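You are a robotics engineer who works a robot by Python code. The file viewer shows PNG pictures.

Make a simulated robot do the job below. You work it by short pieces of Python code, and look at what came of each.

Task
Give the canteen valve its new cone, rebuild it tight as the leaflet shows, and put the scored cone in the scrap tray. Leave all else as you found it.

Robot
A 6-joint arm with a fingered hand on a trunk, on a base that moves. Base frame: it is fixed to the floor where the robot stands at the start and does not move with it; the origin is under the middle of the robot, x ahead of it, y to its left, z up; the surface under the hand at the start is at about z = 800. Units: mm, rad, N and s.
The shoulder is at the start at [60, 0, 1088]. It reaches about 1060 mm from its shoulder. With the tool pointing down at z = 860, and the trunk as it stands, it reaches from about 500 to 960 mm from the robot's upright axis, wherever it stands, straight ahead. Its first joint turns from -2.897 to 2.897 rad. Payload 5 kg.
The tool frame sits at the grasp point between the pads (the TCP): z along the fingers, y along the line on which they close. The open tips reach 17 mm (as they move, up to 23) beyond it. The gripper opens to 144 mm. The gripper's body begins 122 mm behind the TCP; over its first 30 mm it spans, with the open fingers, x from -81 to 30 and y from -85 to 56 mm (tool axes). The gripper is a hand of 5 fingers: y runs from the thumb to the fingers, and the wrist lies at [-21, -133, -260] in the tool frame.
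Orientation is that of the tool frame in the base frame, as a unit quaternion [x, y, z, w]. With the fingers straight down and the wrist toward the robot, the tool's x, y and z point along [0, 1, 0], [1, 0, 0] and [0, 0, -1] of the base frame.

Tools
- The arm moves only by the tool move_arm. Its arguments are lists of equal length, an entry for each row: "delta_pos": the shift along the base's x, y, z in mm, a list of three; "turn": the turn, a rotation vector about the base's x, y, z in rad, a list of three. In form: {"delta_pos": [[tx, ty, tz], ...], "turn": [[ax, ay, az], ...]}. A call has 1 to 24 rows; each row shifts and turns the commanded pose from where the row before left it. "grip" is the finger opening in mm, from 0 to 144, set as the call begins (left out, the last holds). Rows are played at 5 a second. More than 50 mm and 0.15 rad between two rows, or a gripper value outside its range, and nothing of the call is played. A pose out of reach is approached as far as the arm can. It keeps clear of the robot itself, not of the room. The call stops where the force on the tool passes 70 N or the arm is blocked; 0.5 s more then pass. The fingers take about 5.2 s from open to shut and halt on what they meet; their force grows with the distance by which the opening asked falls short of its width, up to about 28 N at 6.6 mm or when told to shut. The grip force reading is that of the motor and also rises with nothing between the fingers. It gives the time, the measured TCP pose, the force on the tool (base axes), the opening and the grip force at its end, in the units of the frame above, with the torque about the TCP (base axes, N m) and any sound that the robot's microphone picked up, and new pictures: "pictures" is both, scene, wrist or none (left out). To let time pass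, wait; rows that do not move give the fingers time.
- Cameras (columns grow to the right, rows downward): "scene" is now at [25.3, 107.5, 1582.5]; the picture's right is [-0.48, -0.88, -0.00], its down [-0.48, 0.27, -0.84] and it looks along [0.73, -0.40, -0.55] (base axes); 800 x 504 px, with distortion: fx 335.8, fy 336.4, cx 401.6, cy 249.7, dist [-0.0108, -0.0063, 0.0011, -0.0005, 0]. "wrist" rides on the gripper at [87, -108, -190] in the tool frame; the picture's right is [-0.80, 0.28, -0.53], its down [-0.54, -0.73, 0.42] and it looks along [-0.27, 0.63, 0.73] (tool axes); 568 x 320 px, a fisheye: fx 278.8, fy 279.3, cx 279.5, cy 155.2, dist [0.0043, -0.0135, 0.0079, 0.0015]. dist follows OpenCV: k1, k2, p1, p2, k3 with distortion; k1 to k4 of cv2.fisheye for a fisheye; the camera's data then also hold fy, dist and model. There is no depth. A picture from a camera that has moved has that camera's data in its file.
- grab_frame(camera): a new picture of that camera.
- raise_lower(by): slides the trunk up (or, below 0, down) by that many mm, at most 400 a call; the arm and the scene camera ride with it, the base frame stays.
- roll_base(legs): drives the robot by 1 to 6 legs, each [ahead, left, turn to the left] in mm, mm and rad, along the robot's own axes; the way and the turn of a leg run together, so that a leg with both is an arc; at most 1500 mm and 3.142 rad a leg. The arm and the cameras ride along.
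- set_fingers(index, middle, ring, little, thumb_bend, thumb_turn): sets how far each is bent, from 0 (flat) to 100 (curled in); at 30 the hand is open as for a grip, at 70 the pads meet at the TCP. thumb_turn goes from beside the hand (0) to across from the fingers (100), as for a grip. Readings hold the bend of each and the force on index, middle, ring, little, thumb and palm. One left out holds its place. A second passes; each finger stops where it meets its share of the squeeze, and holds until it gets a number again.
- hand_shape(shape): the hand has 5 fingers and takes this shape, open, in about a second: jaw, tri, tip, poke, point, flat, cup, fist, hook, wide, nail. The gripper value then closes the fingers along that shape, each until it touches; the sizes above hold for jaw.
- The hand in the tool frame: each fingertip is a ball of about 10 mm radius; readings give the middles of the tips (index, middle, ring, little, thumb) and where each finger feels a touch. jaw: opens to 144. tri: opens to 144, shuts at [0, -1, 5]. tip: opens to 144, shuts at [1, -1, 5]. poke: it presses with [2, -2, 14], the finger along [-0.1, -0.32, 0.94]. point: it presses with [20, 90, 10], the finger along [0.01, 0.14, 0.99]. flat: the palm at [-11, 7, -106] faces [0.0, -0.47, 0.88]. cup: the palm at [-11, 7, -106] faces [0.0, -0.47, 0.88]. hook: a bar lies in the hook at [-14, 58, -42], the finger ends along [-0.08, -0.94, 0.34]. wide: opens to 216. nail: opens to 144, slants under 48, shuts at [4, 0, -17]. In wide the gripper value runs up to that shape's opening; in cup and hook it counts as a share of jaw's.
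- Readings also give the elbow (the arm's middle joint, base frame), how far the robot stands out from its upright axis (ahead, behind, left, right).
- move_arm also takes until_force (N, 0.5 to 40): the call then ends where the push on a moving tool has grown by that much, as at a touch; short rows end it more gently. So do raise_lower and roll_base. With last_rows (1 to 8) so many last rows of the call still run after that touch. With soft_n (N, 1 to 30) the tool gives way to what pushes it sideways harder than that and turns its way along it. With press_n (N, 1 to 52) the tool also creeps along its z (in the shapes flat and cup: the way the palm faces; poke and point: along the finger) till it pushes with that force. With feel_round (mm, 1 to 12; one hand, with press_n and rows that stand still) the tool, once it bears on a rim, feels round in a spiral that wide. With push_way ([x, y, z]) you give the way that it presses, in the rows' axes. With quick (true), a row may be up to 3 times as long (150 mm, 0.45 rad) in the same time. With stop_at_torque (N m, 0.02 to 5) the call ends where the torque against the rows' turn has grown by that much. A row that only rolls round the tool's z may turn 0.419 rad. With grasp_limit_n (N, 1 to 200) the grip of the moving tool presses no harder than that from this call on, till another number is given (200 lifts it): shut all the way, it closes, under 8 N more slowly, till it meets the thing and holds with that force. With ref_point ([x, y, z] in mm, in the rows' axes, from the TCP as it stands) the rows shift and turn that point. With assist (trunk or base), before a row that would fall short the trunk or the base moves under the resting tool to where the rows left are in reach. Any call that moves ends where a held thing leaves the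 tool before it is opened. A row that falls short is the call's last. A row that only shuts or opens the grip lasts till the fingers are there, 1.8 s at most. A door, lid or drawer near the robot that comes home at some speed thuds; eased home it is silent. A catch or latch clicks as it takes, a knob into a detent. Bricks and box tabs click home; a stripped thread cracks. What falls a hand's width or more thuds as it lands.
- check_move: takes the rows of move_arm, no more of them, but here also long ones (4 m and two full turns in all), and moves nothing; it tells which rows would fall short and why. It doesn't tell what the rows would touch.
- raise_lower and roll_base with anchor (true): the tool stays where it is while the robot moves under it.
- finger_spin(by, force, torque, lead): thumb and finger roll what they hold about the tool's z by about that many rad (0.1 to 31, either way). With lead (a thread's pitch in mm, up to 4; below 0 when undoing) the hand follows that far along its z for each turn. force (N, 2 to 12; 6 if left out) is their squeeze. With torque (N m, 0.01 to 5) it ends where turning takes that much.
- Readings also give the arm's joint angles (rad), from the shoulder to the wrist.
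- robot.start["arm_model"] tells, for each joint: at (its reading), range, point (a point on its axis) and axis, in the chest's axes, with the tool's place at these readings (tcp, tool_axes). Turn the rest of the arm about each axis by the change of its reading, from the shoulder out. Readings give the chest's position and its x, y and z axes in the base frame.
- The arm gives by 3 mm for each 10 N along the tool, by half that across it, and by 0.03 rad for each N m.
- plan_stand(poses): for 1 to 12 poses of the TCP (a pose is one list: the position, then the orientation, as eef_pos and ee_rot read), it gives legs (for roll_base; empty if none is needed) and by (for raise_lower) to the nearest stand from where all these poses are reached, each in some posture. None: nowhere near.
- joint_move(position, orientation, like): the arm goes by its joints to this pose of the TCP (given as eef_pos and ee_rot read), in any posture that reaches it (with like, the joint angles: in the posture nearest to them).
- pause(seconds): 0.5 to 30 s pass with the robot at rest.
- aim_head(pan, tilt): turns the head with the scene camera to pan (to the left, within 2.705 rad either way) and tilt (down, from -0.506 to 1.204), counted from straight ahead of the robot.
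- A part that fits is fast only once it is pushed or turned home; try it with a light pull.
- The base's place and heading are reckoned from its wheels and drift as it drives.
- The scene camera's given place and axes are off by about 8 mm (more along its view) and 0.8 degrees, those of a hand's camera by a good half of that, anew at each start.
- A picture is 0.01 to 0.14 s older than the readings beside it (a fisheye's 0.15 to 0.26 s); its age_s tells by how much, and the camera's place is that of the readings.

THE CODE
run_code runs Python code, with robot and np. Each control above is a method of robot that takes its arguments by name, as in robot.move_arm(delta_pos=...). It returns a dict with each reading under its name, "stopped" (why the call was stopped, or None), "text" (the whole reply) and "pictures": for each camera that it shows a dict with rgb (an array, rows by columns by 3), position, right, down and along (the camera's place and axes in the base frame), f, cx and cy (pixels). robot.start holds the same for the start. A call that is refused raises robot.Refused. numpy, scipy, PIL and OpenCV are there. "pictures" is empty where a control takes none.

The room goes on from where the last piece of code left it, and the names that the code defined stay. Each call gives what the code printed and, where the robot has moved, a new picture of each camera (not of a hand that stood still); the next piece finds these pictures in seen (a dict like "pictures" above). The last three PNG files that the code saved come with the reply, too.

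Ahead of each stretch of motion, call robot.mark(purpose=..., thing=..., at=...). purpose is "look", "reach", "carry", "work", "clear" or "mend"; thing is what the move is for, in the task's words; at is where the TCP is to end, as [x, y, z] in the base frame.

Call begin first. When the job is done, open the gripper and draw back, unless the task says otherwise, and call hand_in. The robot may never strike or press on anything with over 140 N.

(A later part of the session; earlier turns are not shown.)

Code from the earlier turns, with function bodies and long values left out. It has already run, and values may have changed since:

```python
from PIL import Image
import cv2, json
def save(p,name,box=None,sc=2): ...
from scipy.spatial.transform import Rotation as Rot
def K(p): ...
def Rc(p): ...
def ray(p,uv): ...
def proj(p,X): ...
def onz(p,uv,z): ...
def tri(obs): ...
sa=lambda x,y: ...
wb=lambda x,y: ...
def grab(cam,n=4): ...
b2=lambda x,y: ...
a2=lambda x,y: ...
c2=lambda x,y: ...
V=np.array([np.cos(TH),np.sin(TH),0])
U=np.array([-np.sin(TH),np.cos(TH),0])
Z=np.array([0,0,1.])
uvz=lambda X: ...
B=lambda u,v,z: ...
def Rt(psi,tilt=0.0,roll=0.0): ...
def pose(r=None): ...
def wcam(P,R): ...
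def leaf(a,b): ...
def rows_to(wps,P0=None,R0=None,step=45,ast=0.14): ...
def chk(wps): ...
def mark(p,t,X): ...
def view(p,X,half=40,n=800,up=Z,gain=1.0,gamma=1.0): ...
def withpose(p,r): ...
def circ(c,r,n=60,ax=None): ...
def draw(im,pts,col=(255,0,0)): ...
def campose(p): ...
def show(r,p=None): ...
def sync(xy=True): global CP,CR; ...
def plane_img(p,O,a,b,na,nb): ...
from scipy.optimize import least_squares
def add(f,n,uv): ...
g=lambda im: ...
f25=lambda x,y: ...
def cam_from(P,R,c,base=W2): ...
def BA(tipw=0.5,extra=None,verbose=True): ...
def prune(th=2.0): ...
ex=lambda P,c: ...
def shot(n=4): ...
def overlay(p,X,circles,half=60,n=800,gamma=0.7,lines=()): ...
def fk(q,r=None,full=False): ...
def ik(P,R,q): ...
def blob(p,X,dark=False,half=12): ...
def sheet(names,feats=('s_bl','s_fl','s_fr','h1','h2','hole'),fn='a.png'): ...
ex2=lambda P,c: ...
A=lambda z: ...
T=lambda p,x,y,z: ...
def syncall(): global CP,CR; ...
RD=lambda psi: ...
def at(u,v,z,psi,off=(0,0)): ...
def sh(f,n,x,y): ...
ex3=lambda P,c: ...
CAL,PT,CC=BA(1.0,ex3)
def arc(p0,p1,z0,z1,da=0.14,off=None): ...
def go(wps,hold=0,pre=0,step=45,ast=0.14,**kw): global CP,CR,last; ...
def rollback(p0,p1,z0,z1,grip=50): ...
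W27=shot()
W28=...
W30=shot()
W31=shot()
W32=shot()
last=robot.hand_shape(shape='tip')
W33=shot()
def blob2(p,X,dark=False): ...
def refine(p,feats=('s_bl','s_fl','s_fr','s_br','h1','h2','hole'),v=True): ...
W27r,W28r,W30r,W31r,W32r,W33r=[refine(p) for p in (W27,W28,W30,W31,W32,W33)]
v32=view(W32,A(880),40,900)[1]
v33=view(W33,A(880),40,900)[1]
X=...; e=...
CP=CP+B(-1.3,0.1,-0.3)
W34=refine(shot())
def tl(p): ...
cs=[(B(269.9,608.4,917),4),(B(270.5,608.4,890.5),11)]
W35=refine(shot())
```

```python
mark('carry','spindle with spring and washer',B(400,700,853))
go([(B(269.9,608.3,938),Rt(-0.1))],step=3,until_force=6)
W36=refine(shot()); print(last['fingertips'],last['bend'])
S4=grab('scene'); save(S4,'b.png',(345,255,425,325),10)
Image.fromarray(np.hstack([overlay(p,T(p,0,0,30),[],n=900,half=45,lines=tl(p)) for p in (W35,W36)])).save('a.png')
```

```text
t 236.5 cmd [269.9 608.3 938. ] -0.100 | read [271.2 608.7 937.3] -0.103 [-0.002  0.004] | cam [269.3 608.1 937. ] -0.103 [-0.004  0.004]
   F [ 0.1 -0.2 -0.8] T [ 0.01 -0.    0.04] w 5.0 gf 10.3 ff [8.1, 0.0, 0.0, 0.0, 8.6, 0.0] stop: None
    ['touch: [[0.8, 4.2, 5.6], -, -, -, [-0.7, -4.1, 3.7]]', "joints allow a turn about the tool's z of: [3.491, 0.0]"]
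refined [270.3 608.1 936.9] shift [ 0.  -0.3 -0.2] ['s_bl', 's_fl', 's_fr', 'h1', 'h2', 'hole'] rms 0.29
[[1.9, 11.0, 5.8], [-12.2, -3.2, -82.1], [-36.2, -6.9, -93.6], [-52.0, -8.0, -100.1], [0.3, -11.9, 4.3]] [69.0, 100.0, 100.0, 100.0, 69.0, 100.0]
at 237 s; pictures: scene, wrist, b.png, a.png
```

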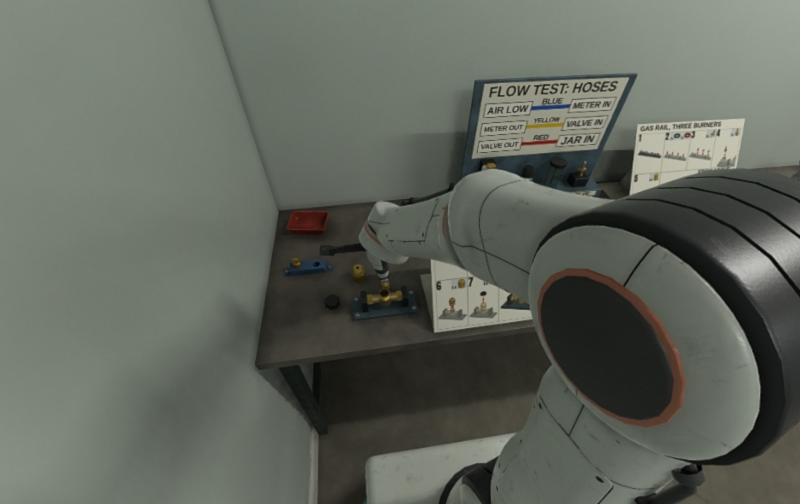

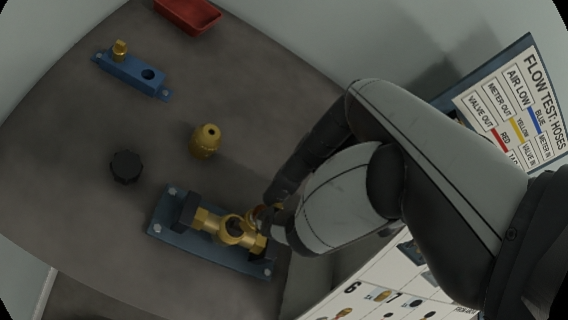

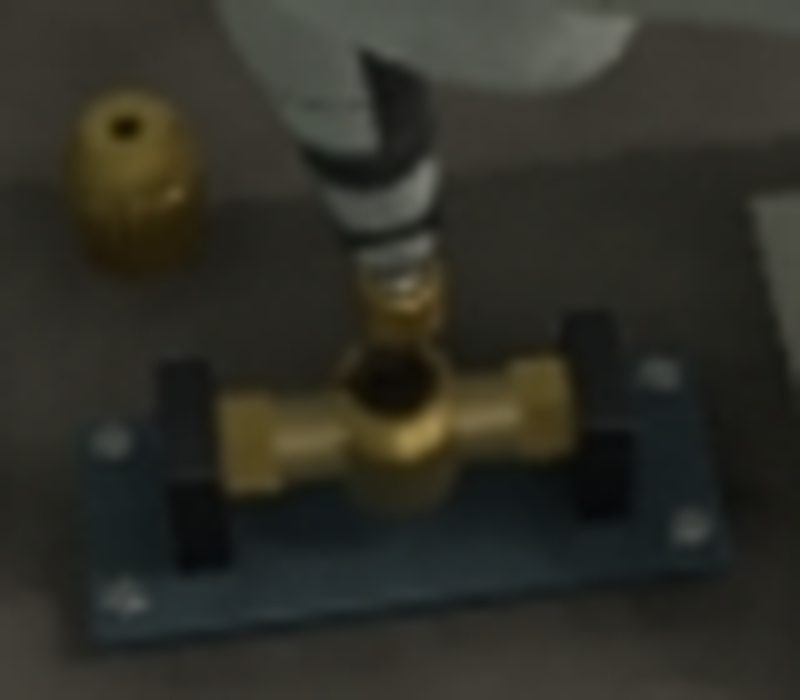

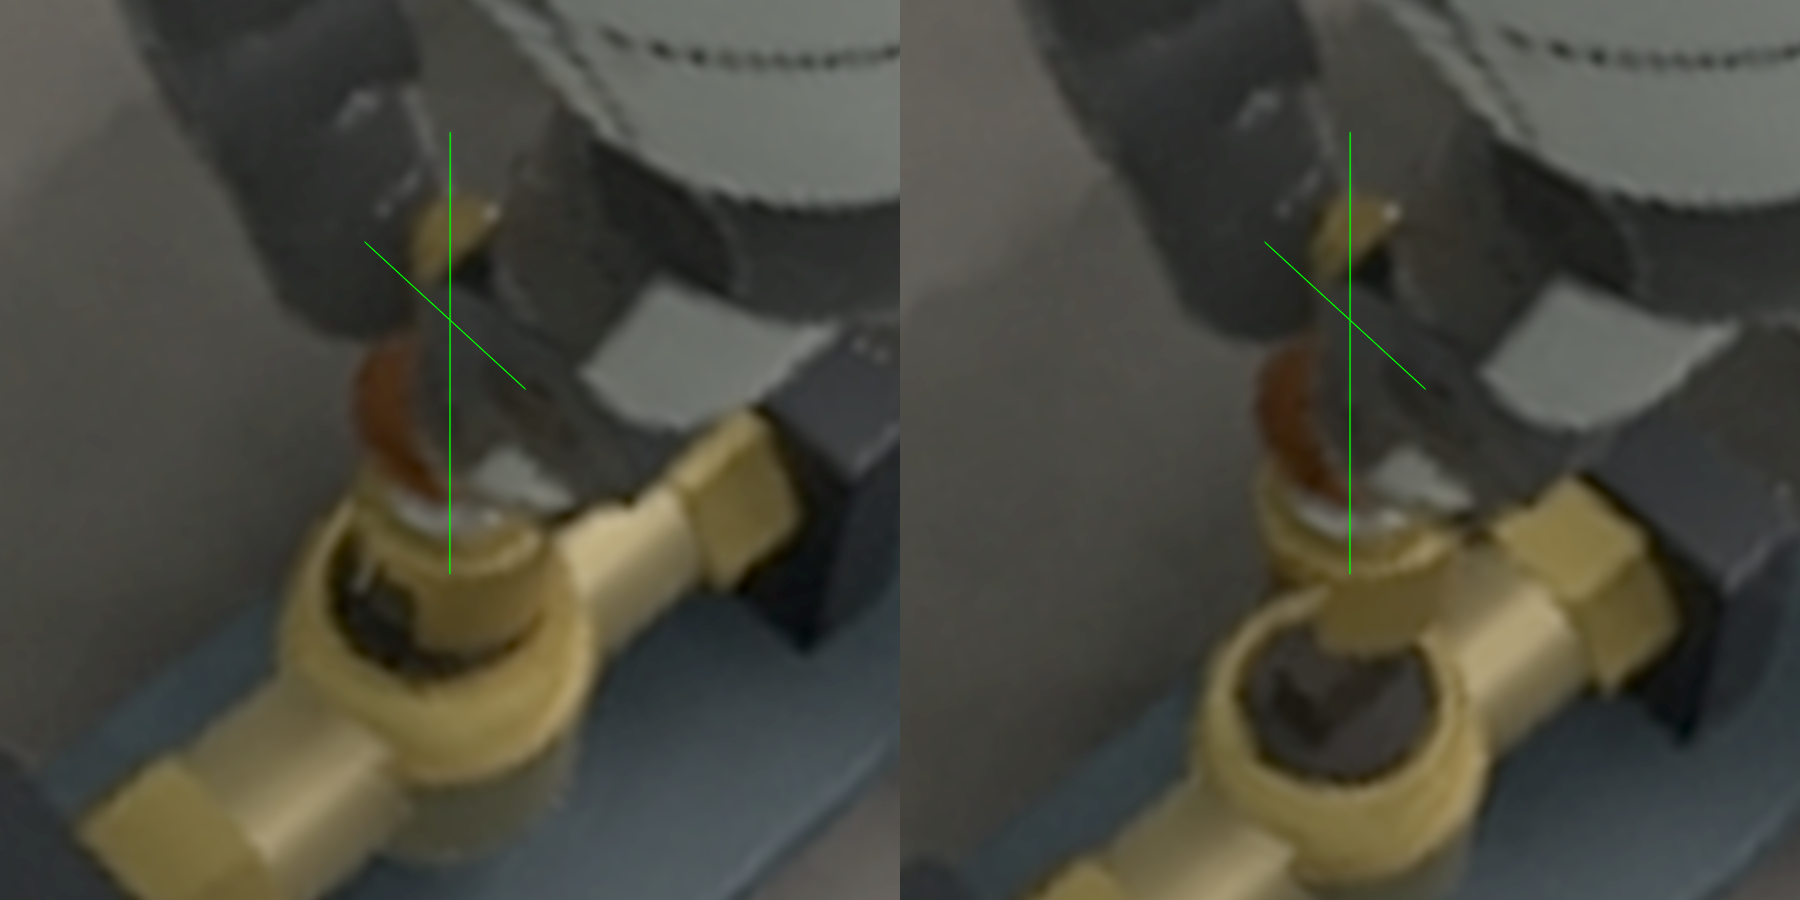

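```python
go([(B(300,630,943),Rt(-0.1)),(B(385,690,925),Rt(-0.1)),(B(400,700,895),Rt(-0.1)),(B(400,700,858),Rt(-0.1),15)],step=25)
W37=refine(shot())
go([(B(400,700,845),Rt(-0.1))],step=0.8,until_force=2)
W38=refine(shot()); print(last['fingertips'])
Image.fromarray(np.hstack([overlay(p,T(p,0,0,30),[],n=900,half=45,lines=tl(p)) for p in (W37,W38)])).save('a.png')
```

```text
t 239.4 cmd [400. 700. 858.] -0.100 | read [400.7 699.7 857. ] -0.103 [-0.002  0.004] | cam [400.5 699.6 855.6] -0.103 [-0.005  0.003]
   F [-0.1 -0.1  0.4] T [ 0.01 -0.01 -0.02] w 5.0 gf 10.3 ff [8.3, 0.0, 0.1, 0.0, 8.6, 0.0] stop: None
    ['touch: [[0.3, 3.9, 5.9], -, -, -, [-0.6, -3.6, 3.5]]', "joints allow a turn about the tool's z of: [2.443, -0.175]"]
refined [400.6 699.5 856.2] shift [-0.  -0.1 -0.1] ['s_bl', 'h1', 'h2', 'hole'] rms 0.21
t 241.9 cmd [400. 700. 845.] -0.100 | read [401.5 699.7 851.2] -0.103 [-0.002  0.004] | cam [400.5 700.3 851.3] -0.102 [-0.005  0.004]
   F [-0.  -0.3 -0.2] T [ 0.01 -0.04  0.  ] w 5.0 gf 9.8 ff [8.4, 0.0, 0.0, 0.0, 9.1, 0.0] stop: stopped in row 10: the force on the tool changed by as much as was asked; the commanded pose now lies on the row's line, as far along as the tool got
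    ['touch: [[0.0, 4.2, 5.2], -, -, -, [-1.5, -4.1, 4.3]]', "joints allow a turn about the tool's z of: [2.443, -0.175]", "stopped in row 10: the force on the tool changed by as much as was asked; the commanded pose now lies on the row's line, as far along as the tool got"]
refined [401.  699.5 851.3] shift [ 0.  -0.6  0. ] ['s_bl', 'h1', 'h2', 'hole'] rms 0.54
[[1.9, 11.0, 5.8], [-12.2, -3.2, -82.1], [-36.2, -6.9, -93.6], [-52.0, -8.0, -100.1], [0.3, -11.9, 4.3]]
at 242 s; pictures: scene, wrist, a.png
```

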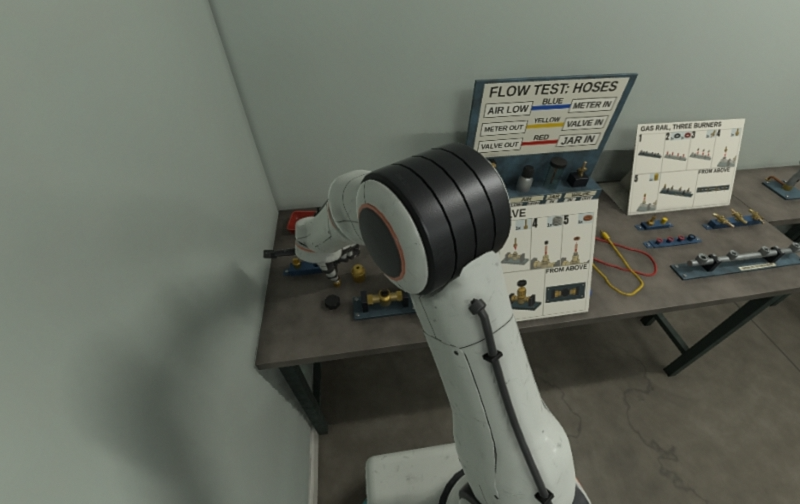

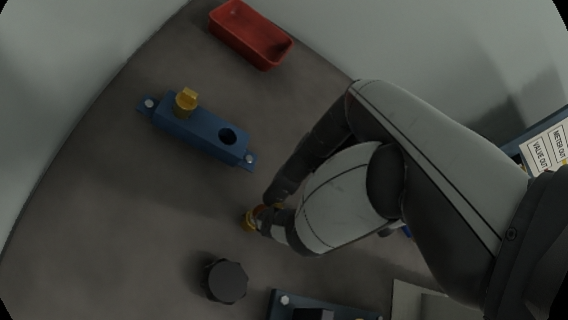

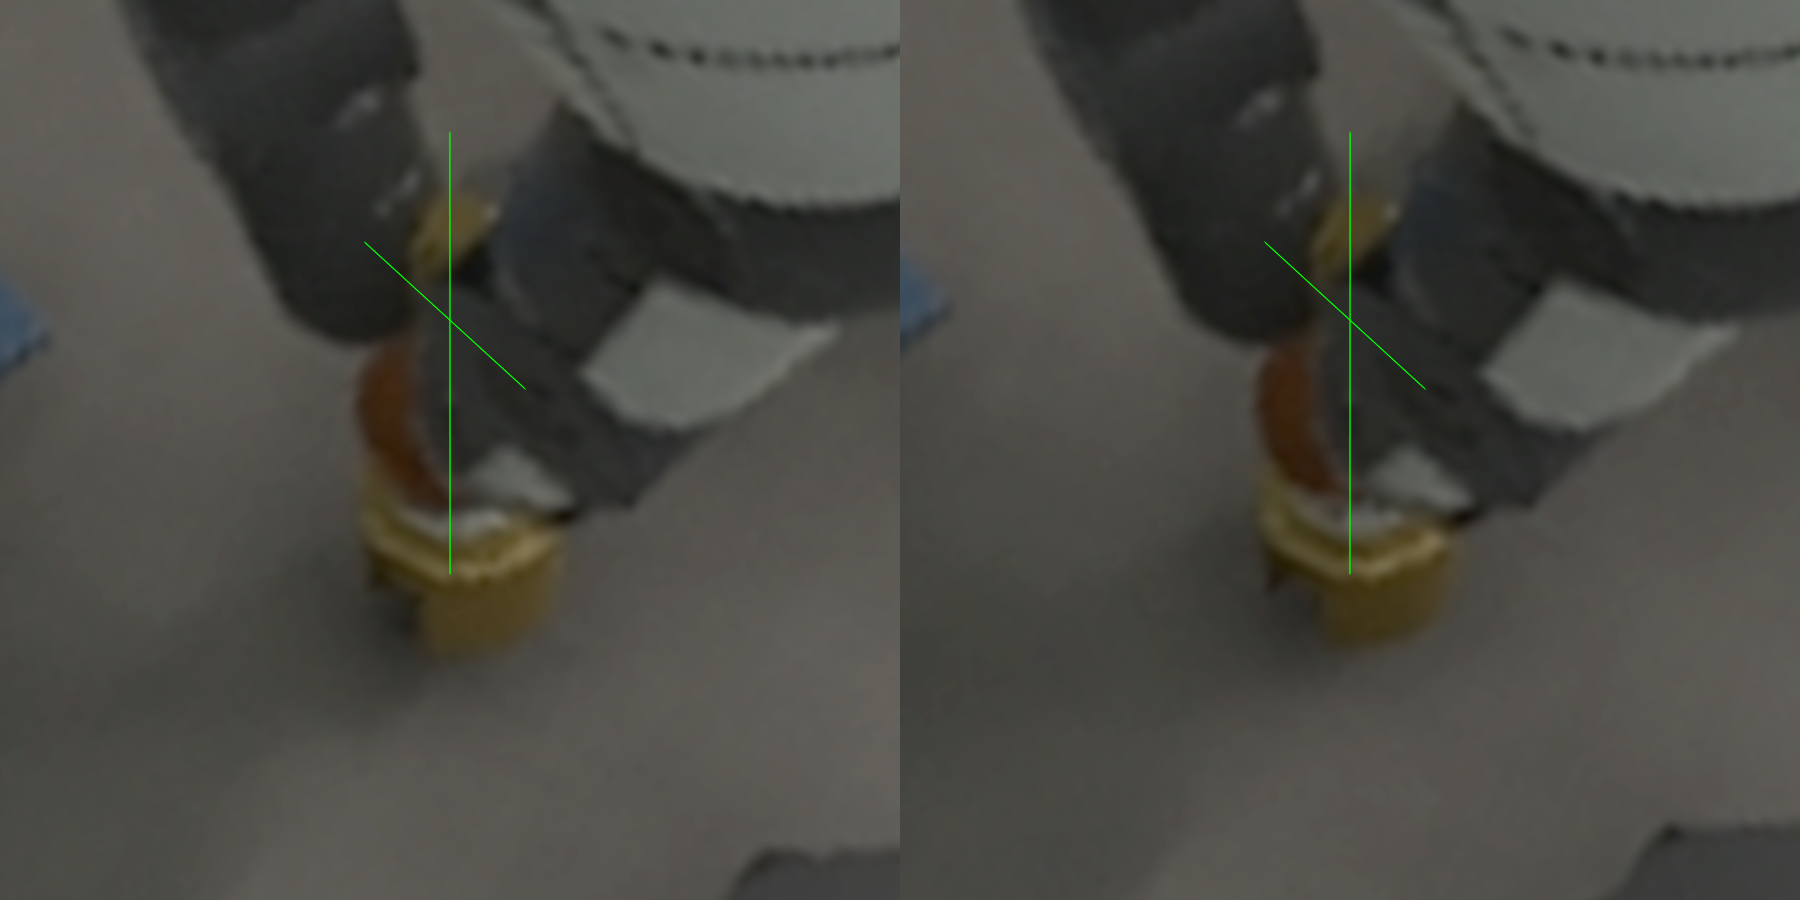

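```python
sync(False); CP=CP+Z*0.5; SPIN_PARK=uvz(CP).copy()
mark('clear','spindle with spring and washer',B(400,700,900))
go([],hold=5,grip=38)
W39=refine(shot()); print(last['fingertips'])
ims=[overlay(W39,B(400,700,830),[],n=900,half=45,lines=tl(W39))]
if max(last['finger forces'])<0.4:
    go([(B(400,700,880),Rt(-0.1),10),(B(396,695,905),Rt(-0.1),25)])
    W40=refine(shot()); ims.append(overlay(W40,B(400,700,830),[],n=900,half=45))
Image.fromarray(np.hstack(ims)).save('a.png')
```

```text
t 244.3 cmd [400.  700.  851.7] -0.100 | read [401.5 699.9 851.1] -0.103 [-0.002  0.004] | cam [400.4 700.4 851.2] -0.102 [-0.005  0.004]
   F [-1.1  0.  -0.7] T [ 0.01  0.01 -0.02] w 38.6 gf 0.1 ff [0.1, 0.1, 0.0, 0.1, 0.0, 0.0] stop: None
    ['mean force: [0.1, -0.03, 0.15]', "joints allow a turn about the tool's z of: [2.443, -0.175]"]
refined [401.  699.7 851.2] shift [ 0.  -0.4  0. ] ['s_bl', 'h1', 'h2', 'hole'] rms 0.55
[[1.6, 28.5, 5.8], [-11.8, -4.9, -67.3], [-36.5, -10.2, -79.7], [-51.1, -12.0, -88.6], [-0.5, -30.0, 3.8]]
t 245.8 cmd [396. 695. 905.] -0.100 | read [397.1 696.5 904.1] -0.103 [-0.002  0.005] | cam [397.1 695.2 903.1] -0.102 [-0.004  0.003]
   F [ 0.1 -0.4 -0.6] T [-0.01  0.02  0.02] w 38.6 gf 0.1 ff [0.0, 0.1, 0.0, 0.0, 0.0, 0.0] stop: None
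    ["joints allow a turn about the tool's z of: [2.269, -0.175]"]
refined [396.1 695.4 904.1] shift [-0.9 -0.4  0.5] ['s_bl', 'h1', 'h2', 'hole'] rms 0.56
at 246 s; pictures: scene, wrist, a.png
```

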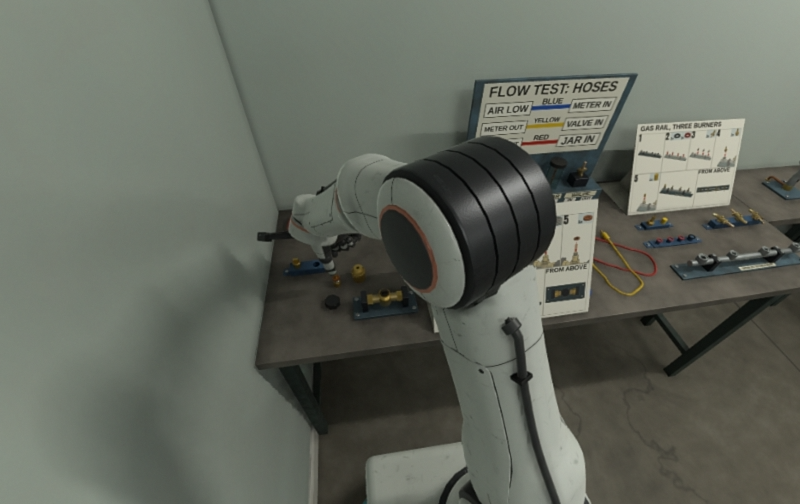

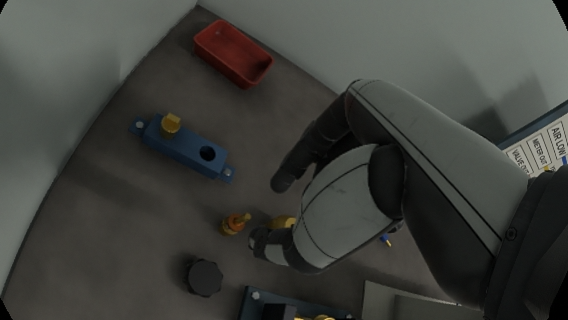

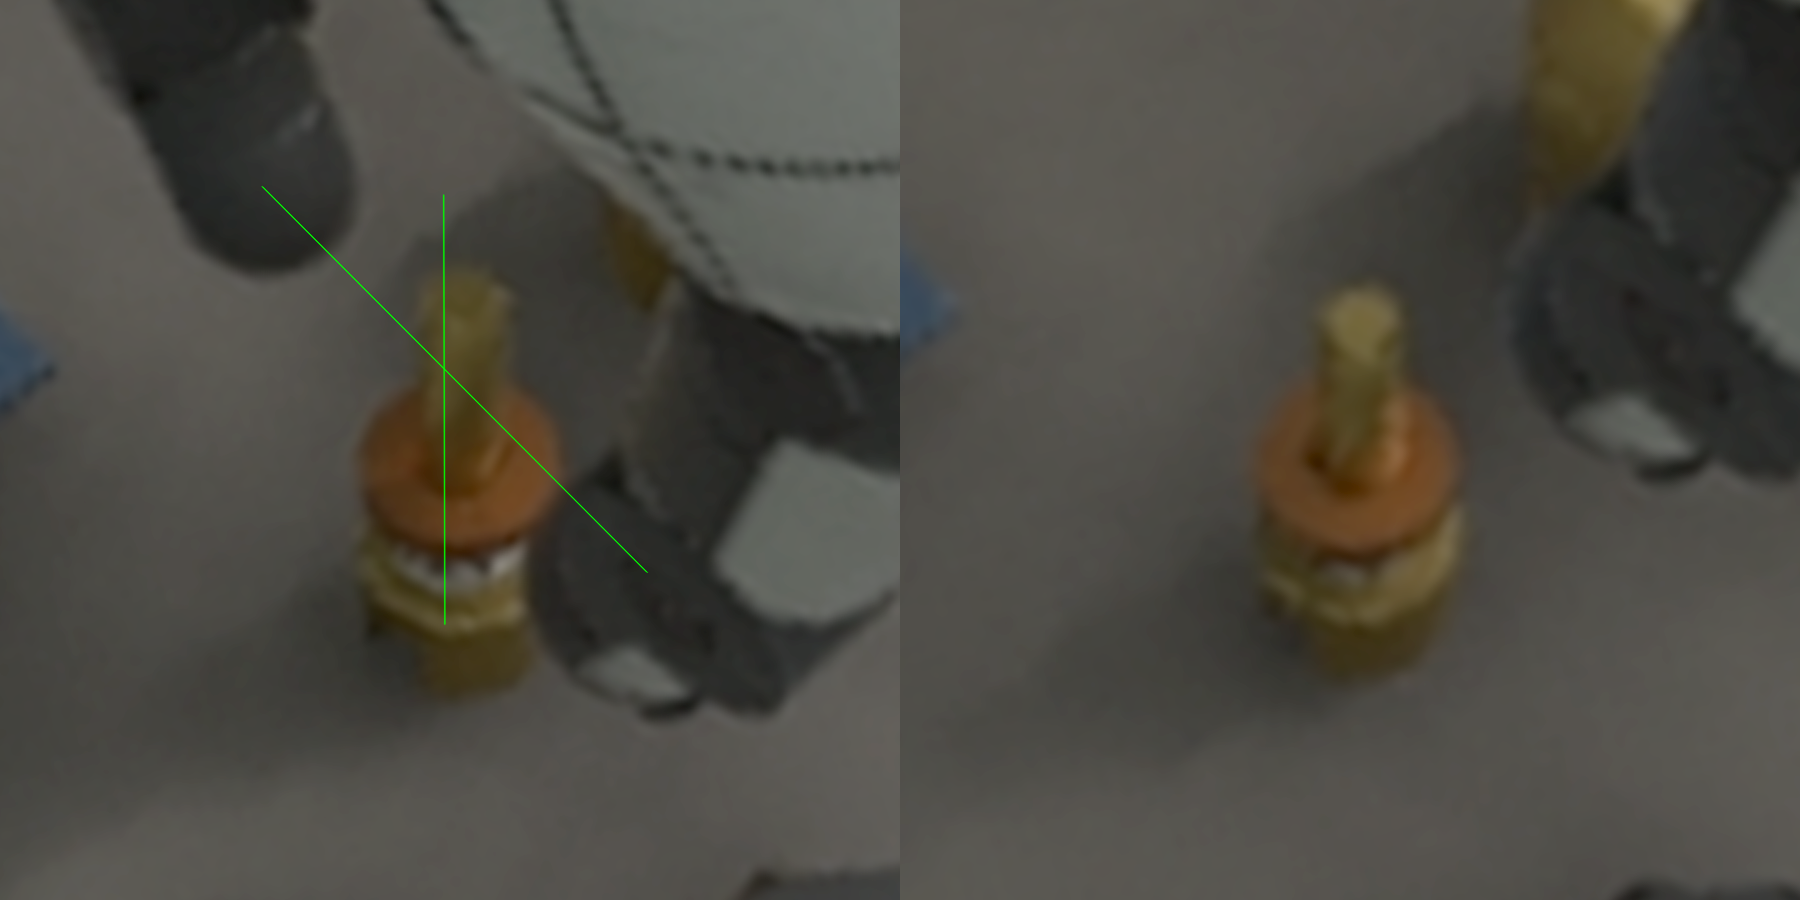

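```python
mark('reach','scored cone',A(875))
go([(B(335,668,910),Rt(-0.1))],step=30)
W41=refine(shot())
go([(B(280,614,906),Rt(-0.1)),(B(272.4,607.6,895),Rt(-0.1))],step=25)
W42=refine(shot())
def rect(c,a,b,ang): 
    e1=U*np.cos(ang)-V*np.sin(ang); e2=U*np.sin(ang)+V*np.cos(ang)
    return [c+i*a*e1+j*b*e2 for i,j in((1,1),(1,-1),(-1,-1),(-1,1),(1,1))]
Image.fromarray(np.hstack([overlay(p,A(860),[],n=900,half=25,gamma=0.5) for p in (W41,W42)])).save('a.png')
Image.fromarray(np.hstack([overlay(p,A(860),[(A(860),11.3),(A(859),13.7)],n=900,half=25,gamma=0.5,lines=[rect(A(871),7.3,3,0),rect(A(860),7.3,3,0)]) for p in (W41,W42)])).save('b.png')
```

```text
t 246.8 cmd [335. 668. 910.] -0.100 | read [336.  667.  909.8] -0.103 [0.003 0.008] | cam [335.8 667.1 909.7] -0.099 [0.001 0.004]
   F [ 0.3 -0.4 -0.1] T [-0.01  0.01 -0.01] w 38.6 gf 0.0 ff [0.1, 0.0, 0.0, 0.0, 0.1, 0.0] stop: None
    ["joints allow a turn about the tool's z of: [3.491, -0.175]"]
refined [336.9 668.2 910. ] shift [1.  1.2 0.3] ['s_bl', 's_fl', 'h1', 'h2', 'hole'] rms 0.57
t 248.3 cmd [272.4 607.6 895. ] -0.100 | read [271.5 606.3 896.6] -0.099 [0. 0.] | cam [272.1 605.8 895.3] -0.099 [-0.    -0.002]
   F [-0.5 -0.1 -0.5] T [-0.02 -0.03 -0.01] w 38.6 gf 0.1 ff [0.0, 0.0, 0.0, 0.1, 0.0, 0.0] stop: None
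    ["joints allow a turn about the tool's z of: [3.491, 0.0]"]
refined [271.6 607.  895.8] shift [-0.2  0.9 -0.2] ['s_bl', 's_fl', 'h1', 'h2', 'hole'] rms 0.60
at 248 s; pictures: scene, wrist, a.png, b.png
```

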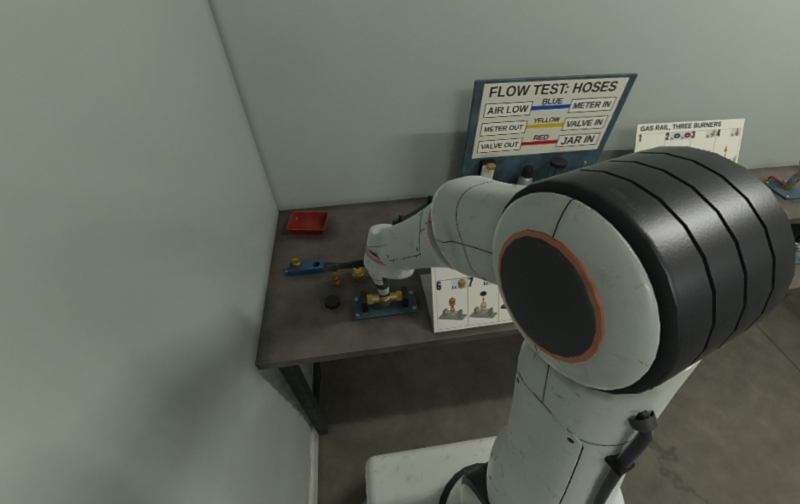

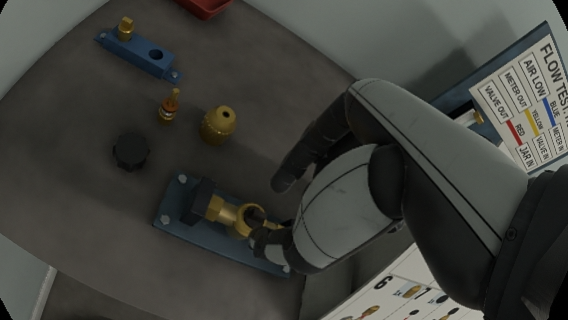

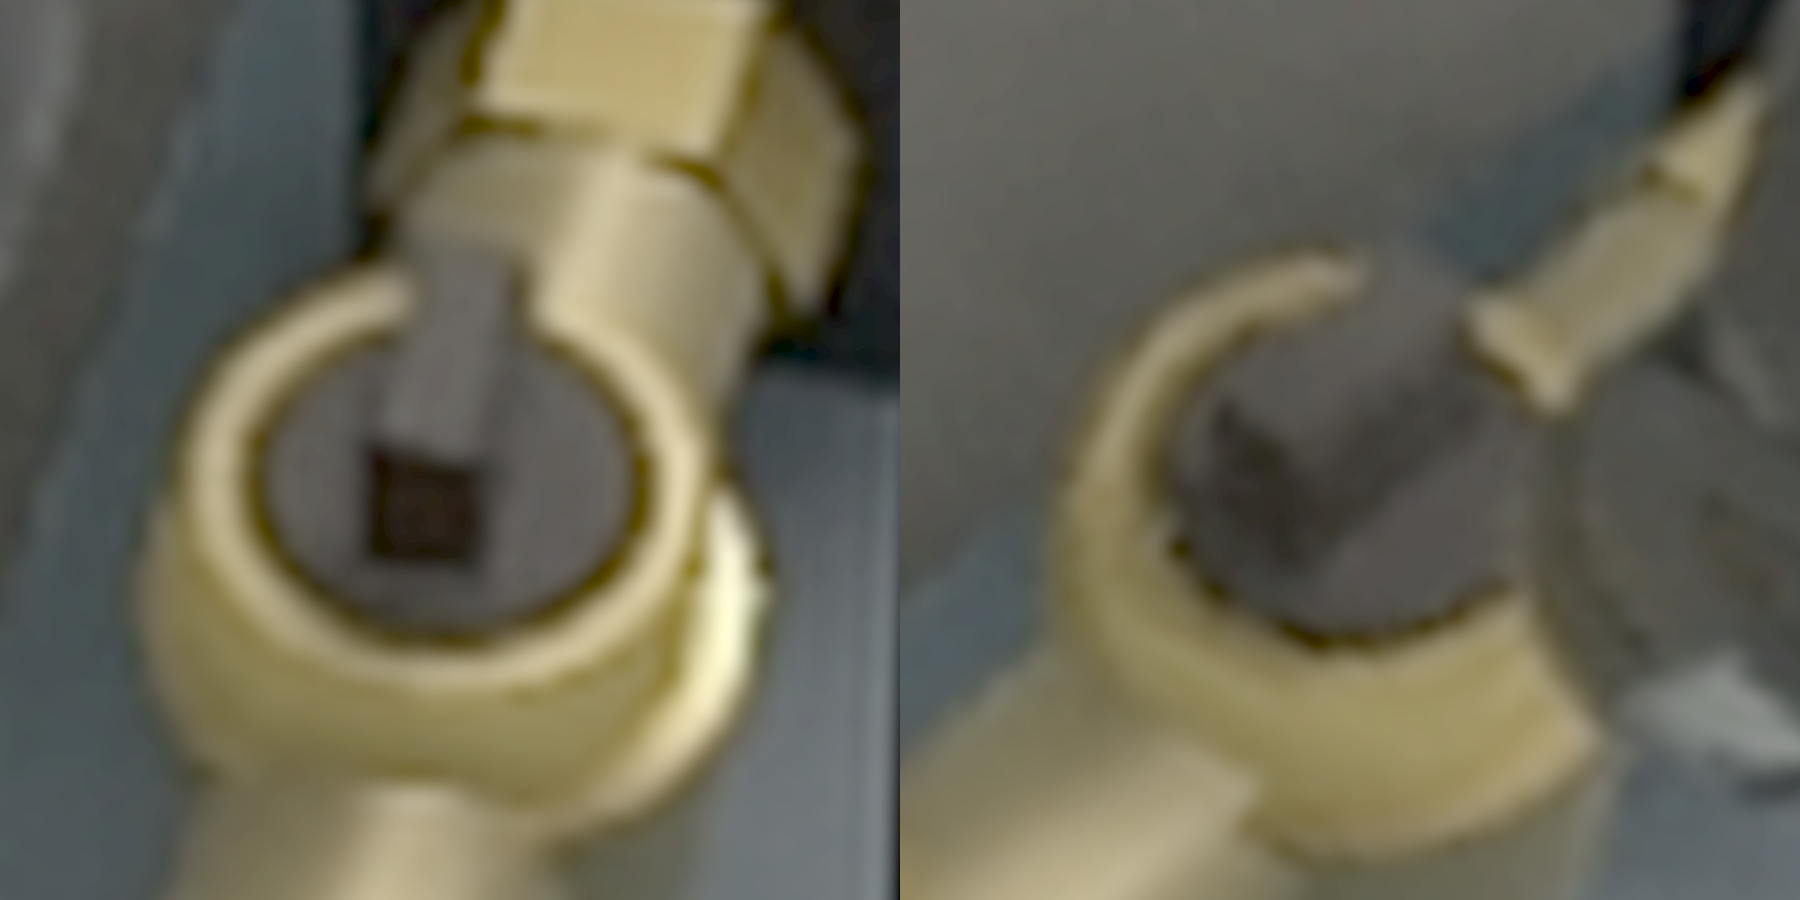

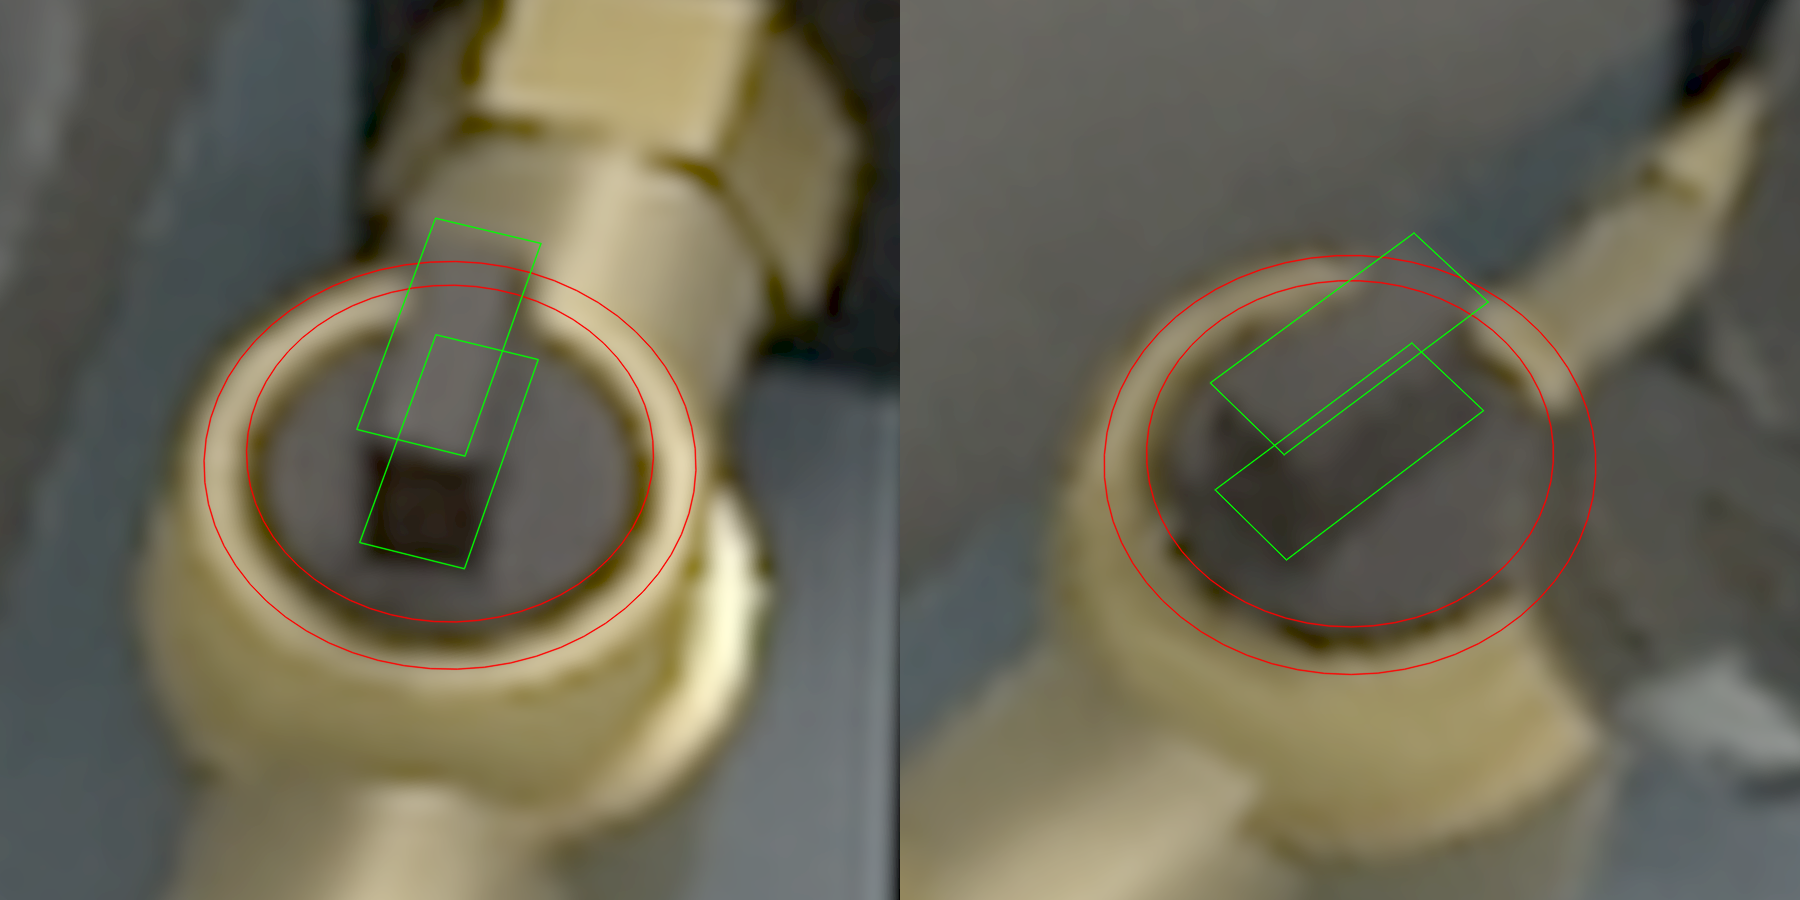

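```python
CP=CP+B(-0.6,-0.8,0.6)
go([(B(272.2,607.8,886),Rt(0.02))],grip=15,step=3,ast=0.03,hold=2)
print(last['fingertips'],last['joint angles'])
W43=refine(shot())
go([(B(272.2,607.8,868),Rt(0.02))],step=1.2,until_force=2.5)
print(last['fingertips'],last['joint angles'])
W44=refine(shot())
Image.fromarray(np.hstack([overlay(p,A(865),[(A(858.7),14.3)],n=900,half=35,gamma=0.5,lines=tl(p)+[rect(A(869.3),7.3,3,0.1)]) for p in (W43,W44)])).save('a.png')
```

```text
t 250.0 cmd [272.2 607.8 886. ] 0.020 | read [274.2 608.2 885.4] 0.023 [ 0.003 -0.001] | cam [271.9 607.6 885.5] 0.022 [-0.001 -0.   ]
   F [-0.1 -0.8 -0.4] T [-0.02 -0.01  0.  ] w 13.5 gf 0.1 ff [0.0, 0.0, 0.0, 0.0, 0.0, 0.0] stop: None
    ['mean force: [-0.12, 0.3, 0.03]', "joints allow a turn about the tool's z of: [3.491, 0.0]"]
[[0.2, 17.8, 6.5], [-12.7, -4.4, -66.9], [-35.1, -9.6, -78.6], [-51.7, -12.0, -87.7], [0.1, -19.3, 5.3]] [-0.241, 0.115, 0.0, 2.325, -1.148, 0.169, 1.239]
refined [272.6 608.8 885.5] shift [-0.5  0.9  0. ] ['s_bl', 's_fl', 's_fr', 'h1', 'h2', 'hole'] rms 0.50
t 253.5 cmd [272.2 607.8 868. ] 0.020 | read [273.5 608.4 871.7] 0.023 [0.002 0.001] | cam [272.2 607.4 871. ] 0.024 [-0.002 -0.001]
   F [ 0.4 -0.1  1. ] T [-0.02  0.01 -0.03] w 14.9 gf 0.0 ff [1.2, 0.0, 0.0, 0.1, 0.4, 0.0] stop: stopped in row 15: the force on the tool changed by as much as was asked; the commanded pose now lies on the row's line, as far along as the tool got
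    ['touch: [[1.4, 12.3, 14.7], -, -, -, [-0.3, -13.3, 13.4]]', "joints allow a turn about the tool's z of: [3.491, 0.0]", "stopped in row 15: the force on the tool changed by as much as was asked; the commanded pose now lies on the row's line, as far along as the tool got"]
[[1.5, 17.9, 6.0], [-12.7, -4.4, -66.9], [-35.1, -9.6, -78.6], [-51.7, -12.0, -87.7], [0.1, -18.2, 4.6]] [-0.241, 0.148, 0.0, 2.33, -1.414, 0.154, 1.513]
refined [272.5 608.7 871. ] shift [-0.3  0.8 -0.3] ['s_bl', 's_fl', 's_fr', 'h2', 'hole'] rms 0.47
at 253 s; pictures: scene, wrist, a.png
```

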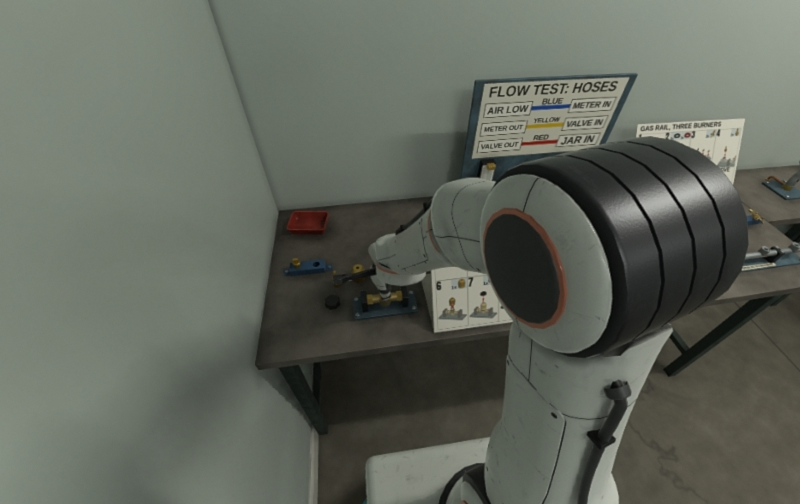

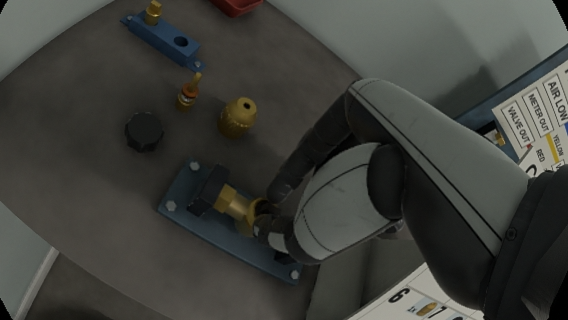

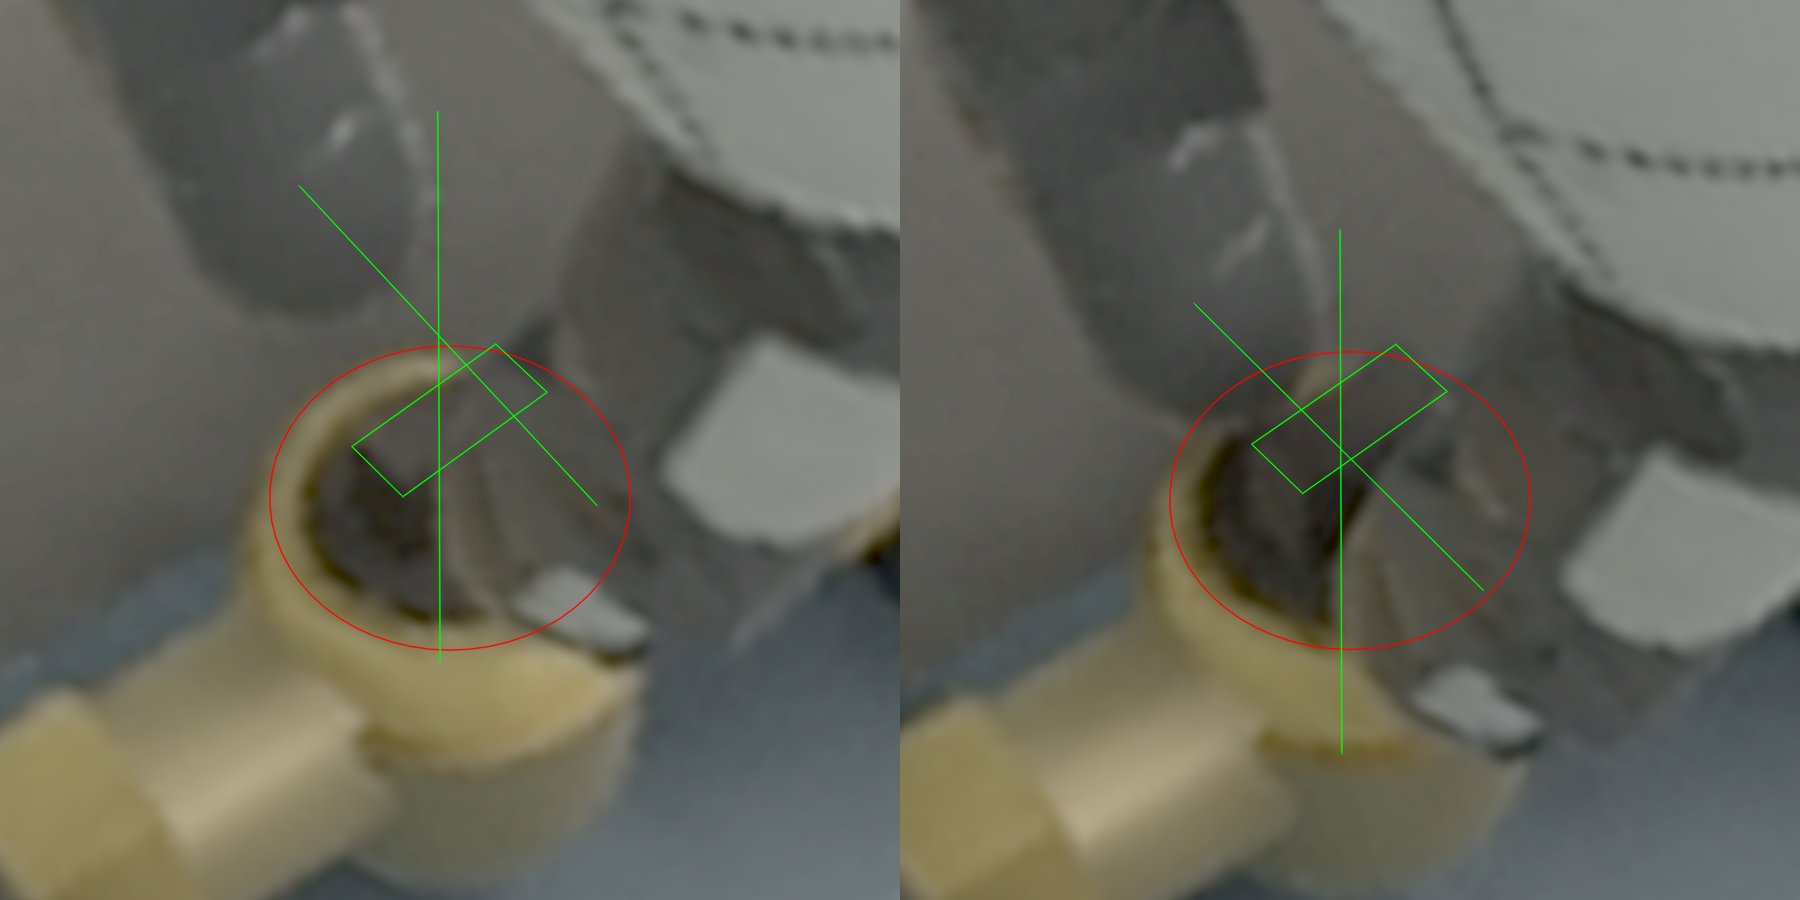

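```python
sync(False)
go([(CP+B(0,-0.5,0.8),Rt(0.02))],hold=5,grip=0,grasp_limit_n=12)
print(last['fingertips'])
W45=refine(shot())
mark('carry','scored cone',B(485,965,850))
go([(B(272.2,607.3,884),Rt(0.02))],step=1.5,until_force=8)
print(last['fingertips'])
W46=refine(shot())
Image.fromarray(np.hstack([overlay(p,A(865),[],n=900,half=35,gamma=0.5,lines=tl(p)) for p in (W45,W46)])).save('a.png')
```

```text
t 255.8 cmd [272.2 607.3 872.1] 0.020 | read [274.1 608.  873.5] 0.021 [0.001 0.003] | cam [272.4 606.9 872.2] 0.021 [-0.001  0.003]
   F [-0.3 -0.3  1.8] T [-0.13  0.03  0.02] w 6.7 gf 12.0 ff [10.0, 0.0, 0.0, 0.0, 10.8, 0.0] stop: None
    ['mean force: [-0.43, 0.63, 2.02]', 'touch: [[2.0, 13.7, 15.2], -, -, -, [-0.1, -5.6, 7.1]]', "joints allow a turn about the tool's z of: [3.491, 0.0]"]
[[1.8, 12.3, 5.1], [-11.5, -4.1, -82.3], [-35.5, -7.6, -91.6], [-52.2, -7.1, -99.7], [0.2, -11.7, 4.1]]
refined [272.9 608.2 872.7] shift [-0.4  0.8 -0.2] ['s_bl', 's_fl', 's_fr', 'h2', 'hole'] rms 0.49
t 257.8 cmd [272.2 607.3 884. ] 0.020 | read [273.2 608.3 883.7] 0.022 [0.002 0.001] | cam [274.3 607.7 882.7] 0.022 [-0.001  0.001]
   F [ 0.1 -0.2 -0.5] T [-0.01  0.04 -0.01] w 7.2 gf 12.5 ff [9.4, 0.0, 0.0, 0.0, 10.1, 0.1] stop: None
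    ['touch: [[1.8, 5.4, 4.2], -, -, -, [0.7, -3.5, 5.6]]', "joints allow a turn about the tool's z of: [3.491, 0.0]"]
[[1.9, 13.1, 4.0], [-12.8, -2.7, -83.0], [-35.7, -6.8, -93.5], [-52.6, -8.3, -100.1], [0.0, -11.4, 5.0]]
refined [273.4 608.4 882.3] shift [-0.4  0.4 -0.9] ['s_bl', 's_fl', 's_fr', 'h1', 'h2', 'hole'] rms 0.57
at 258 s; pictures: scene, wrist, a.png
```

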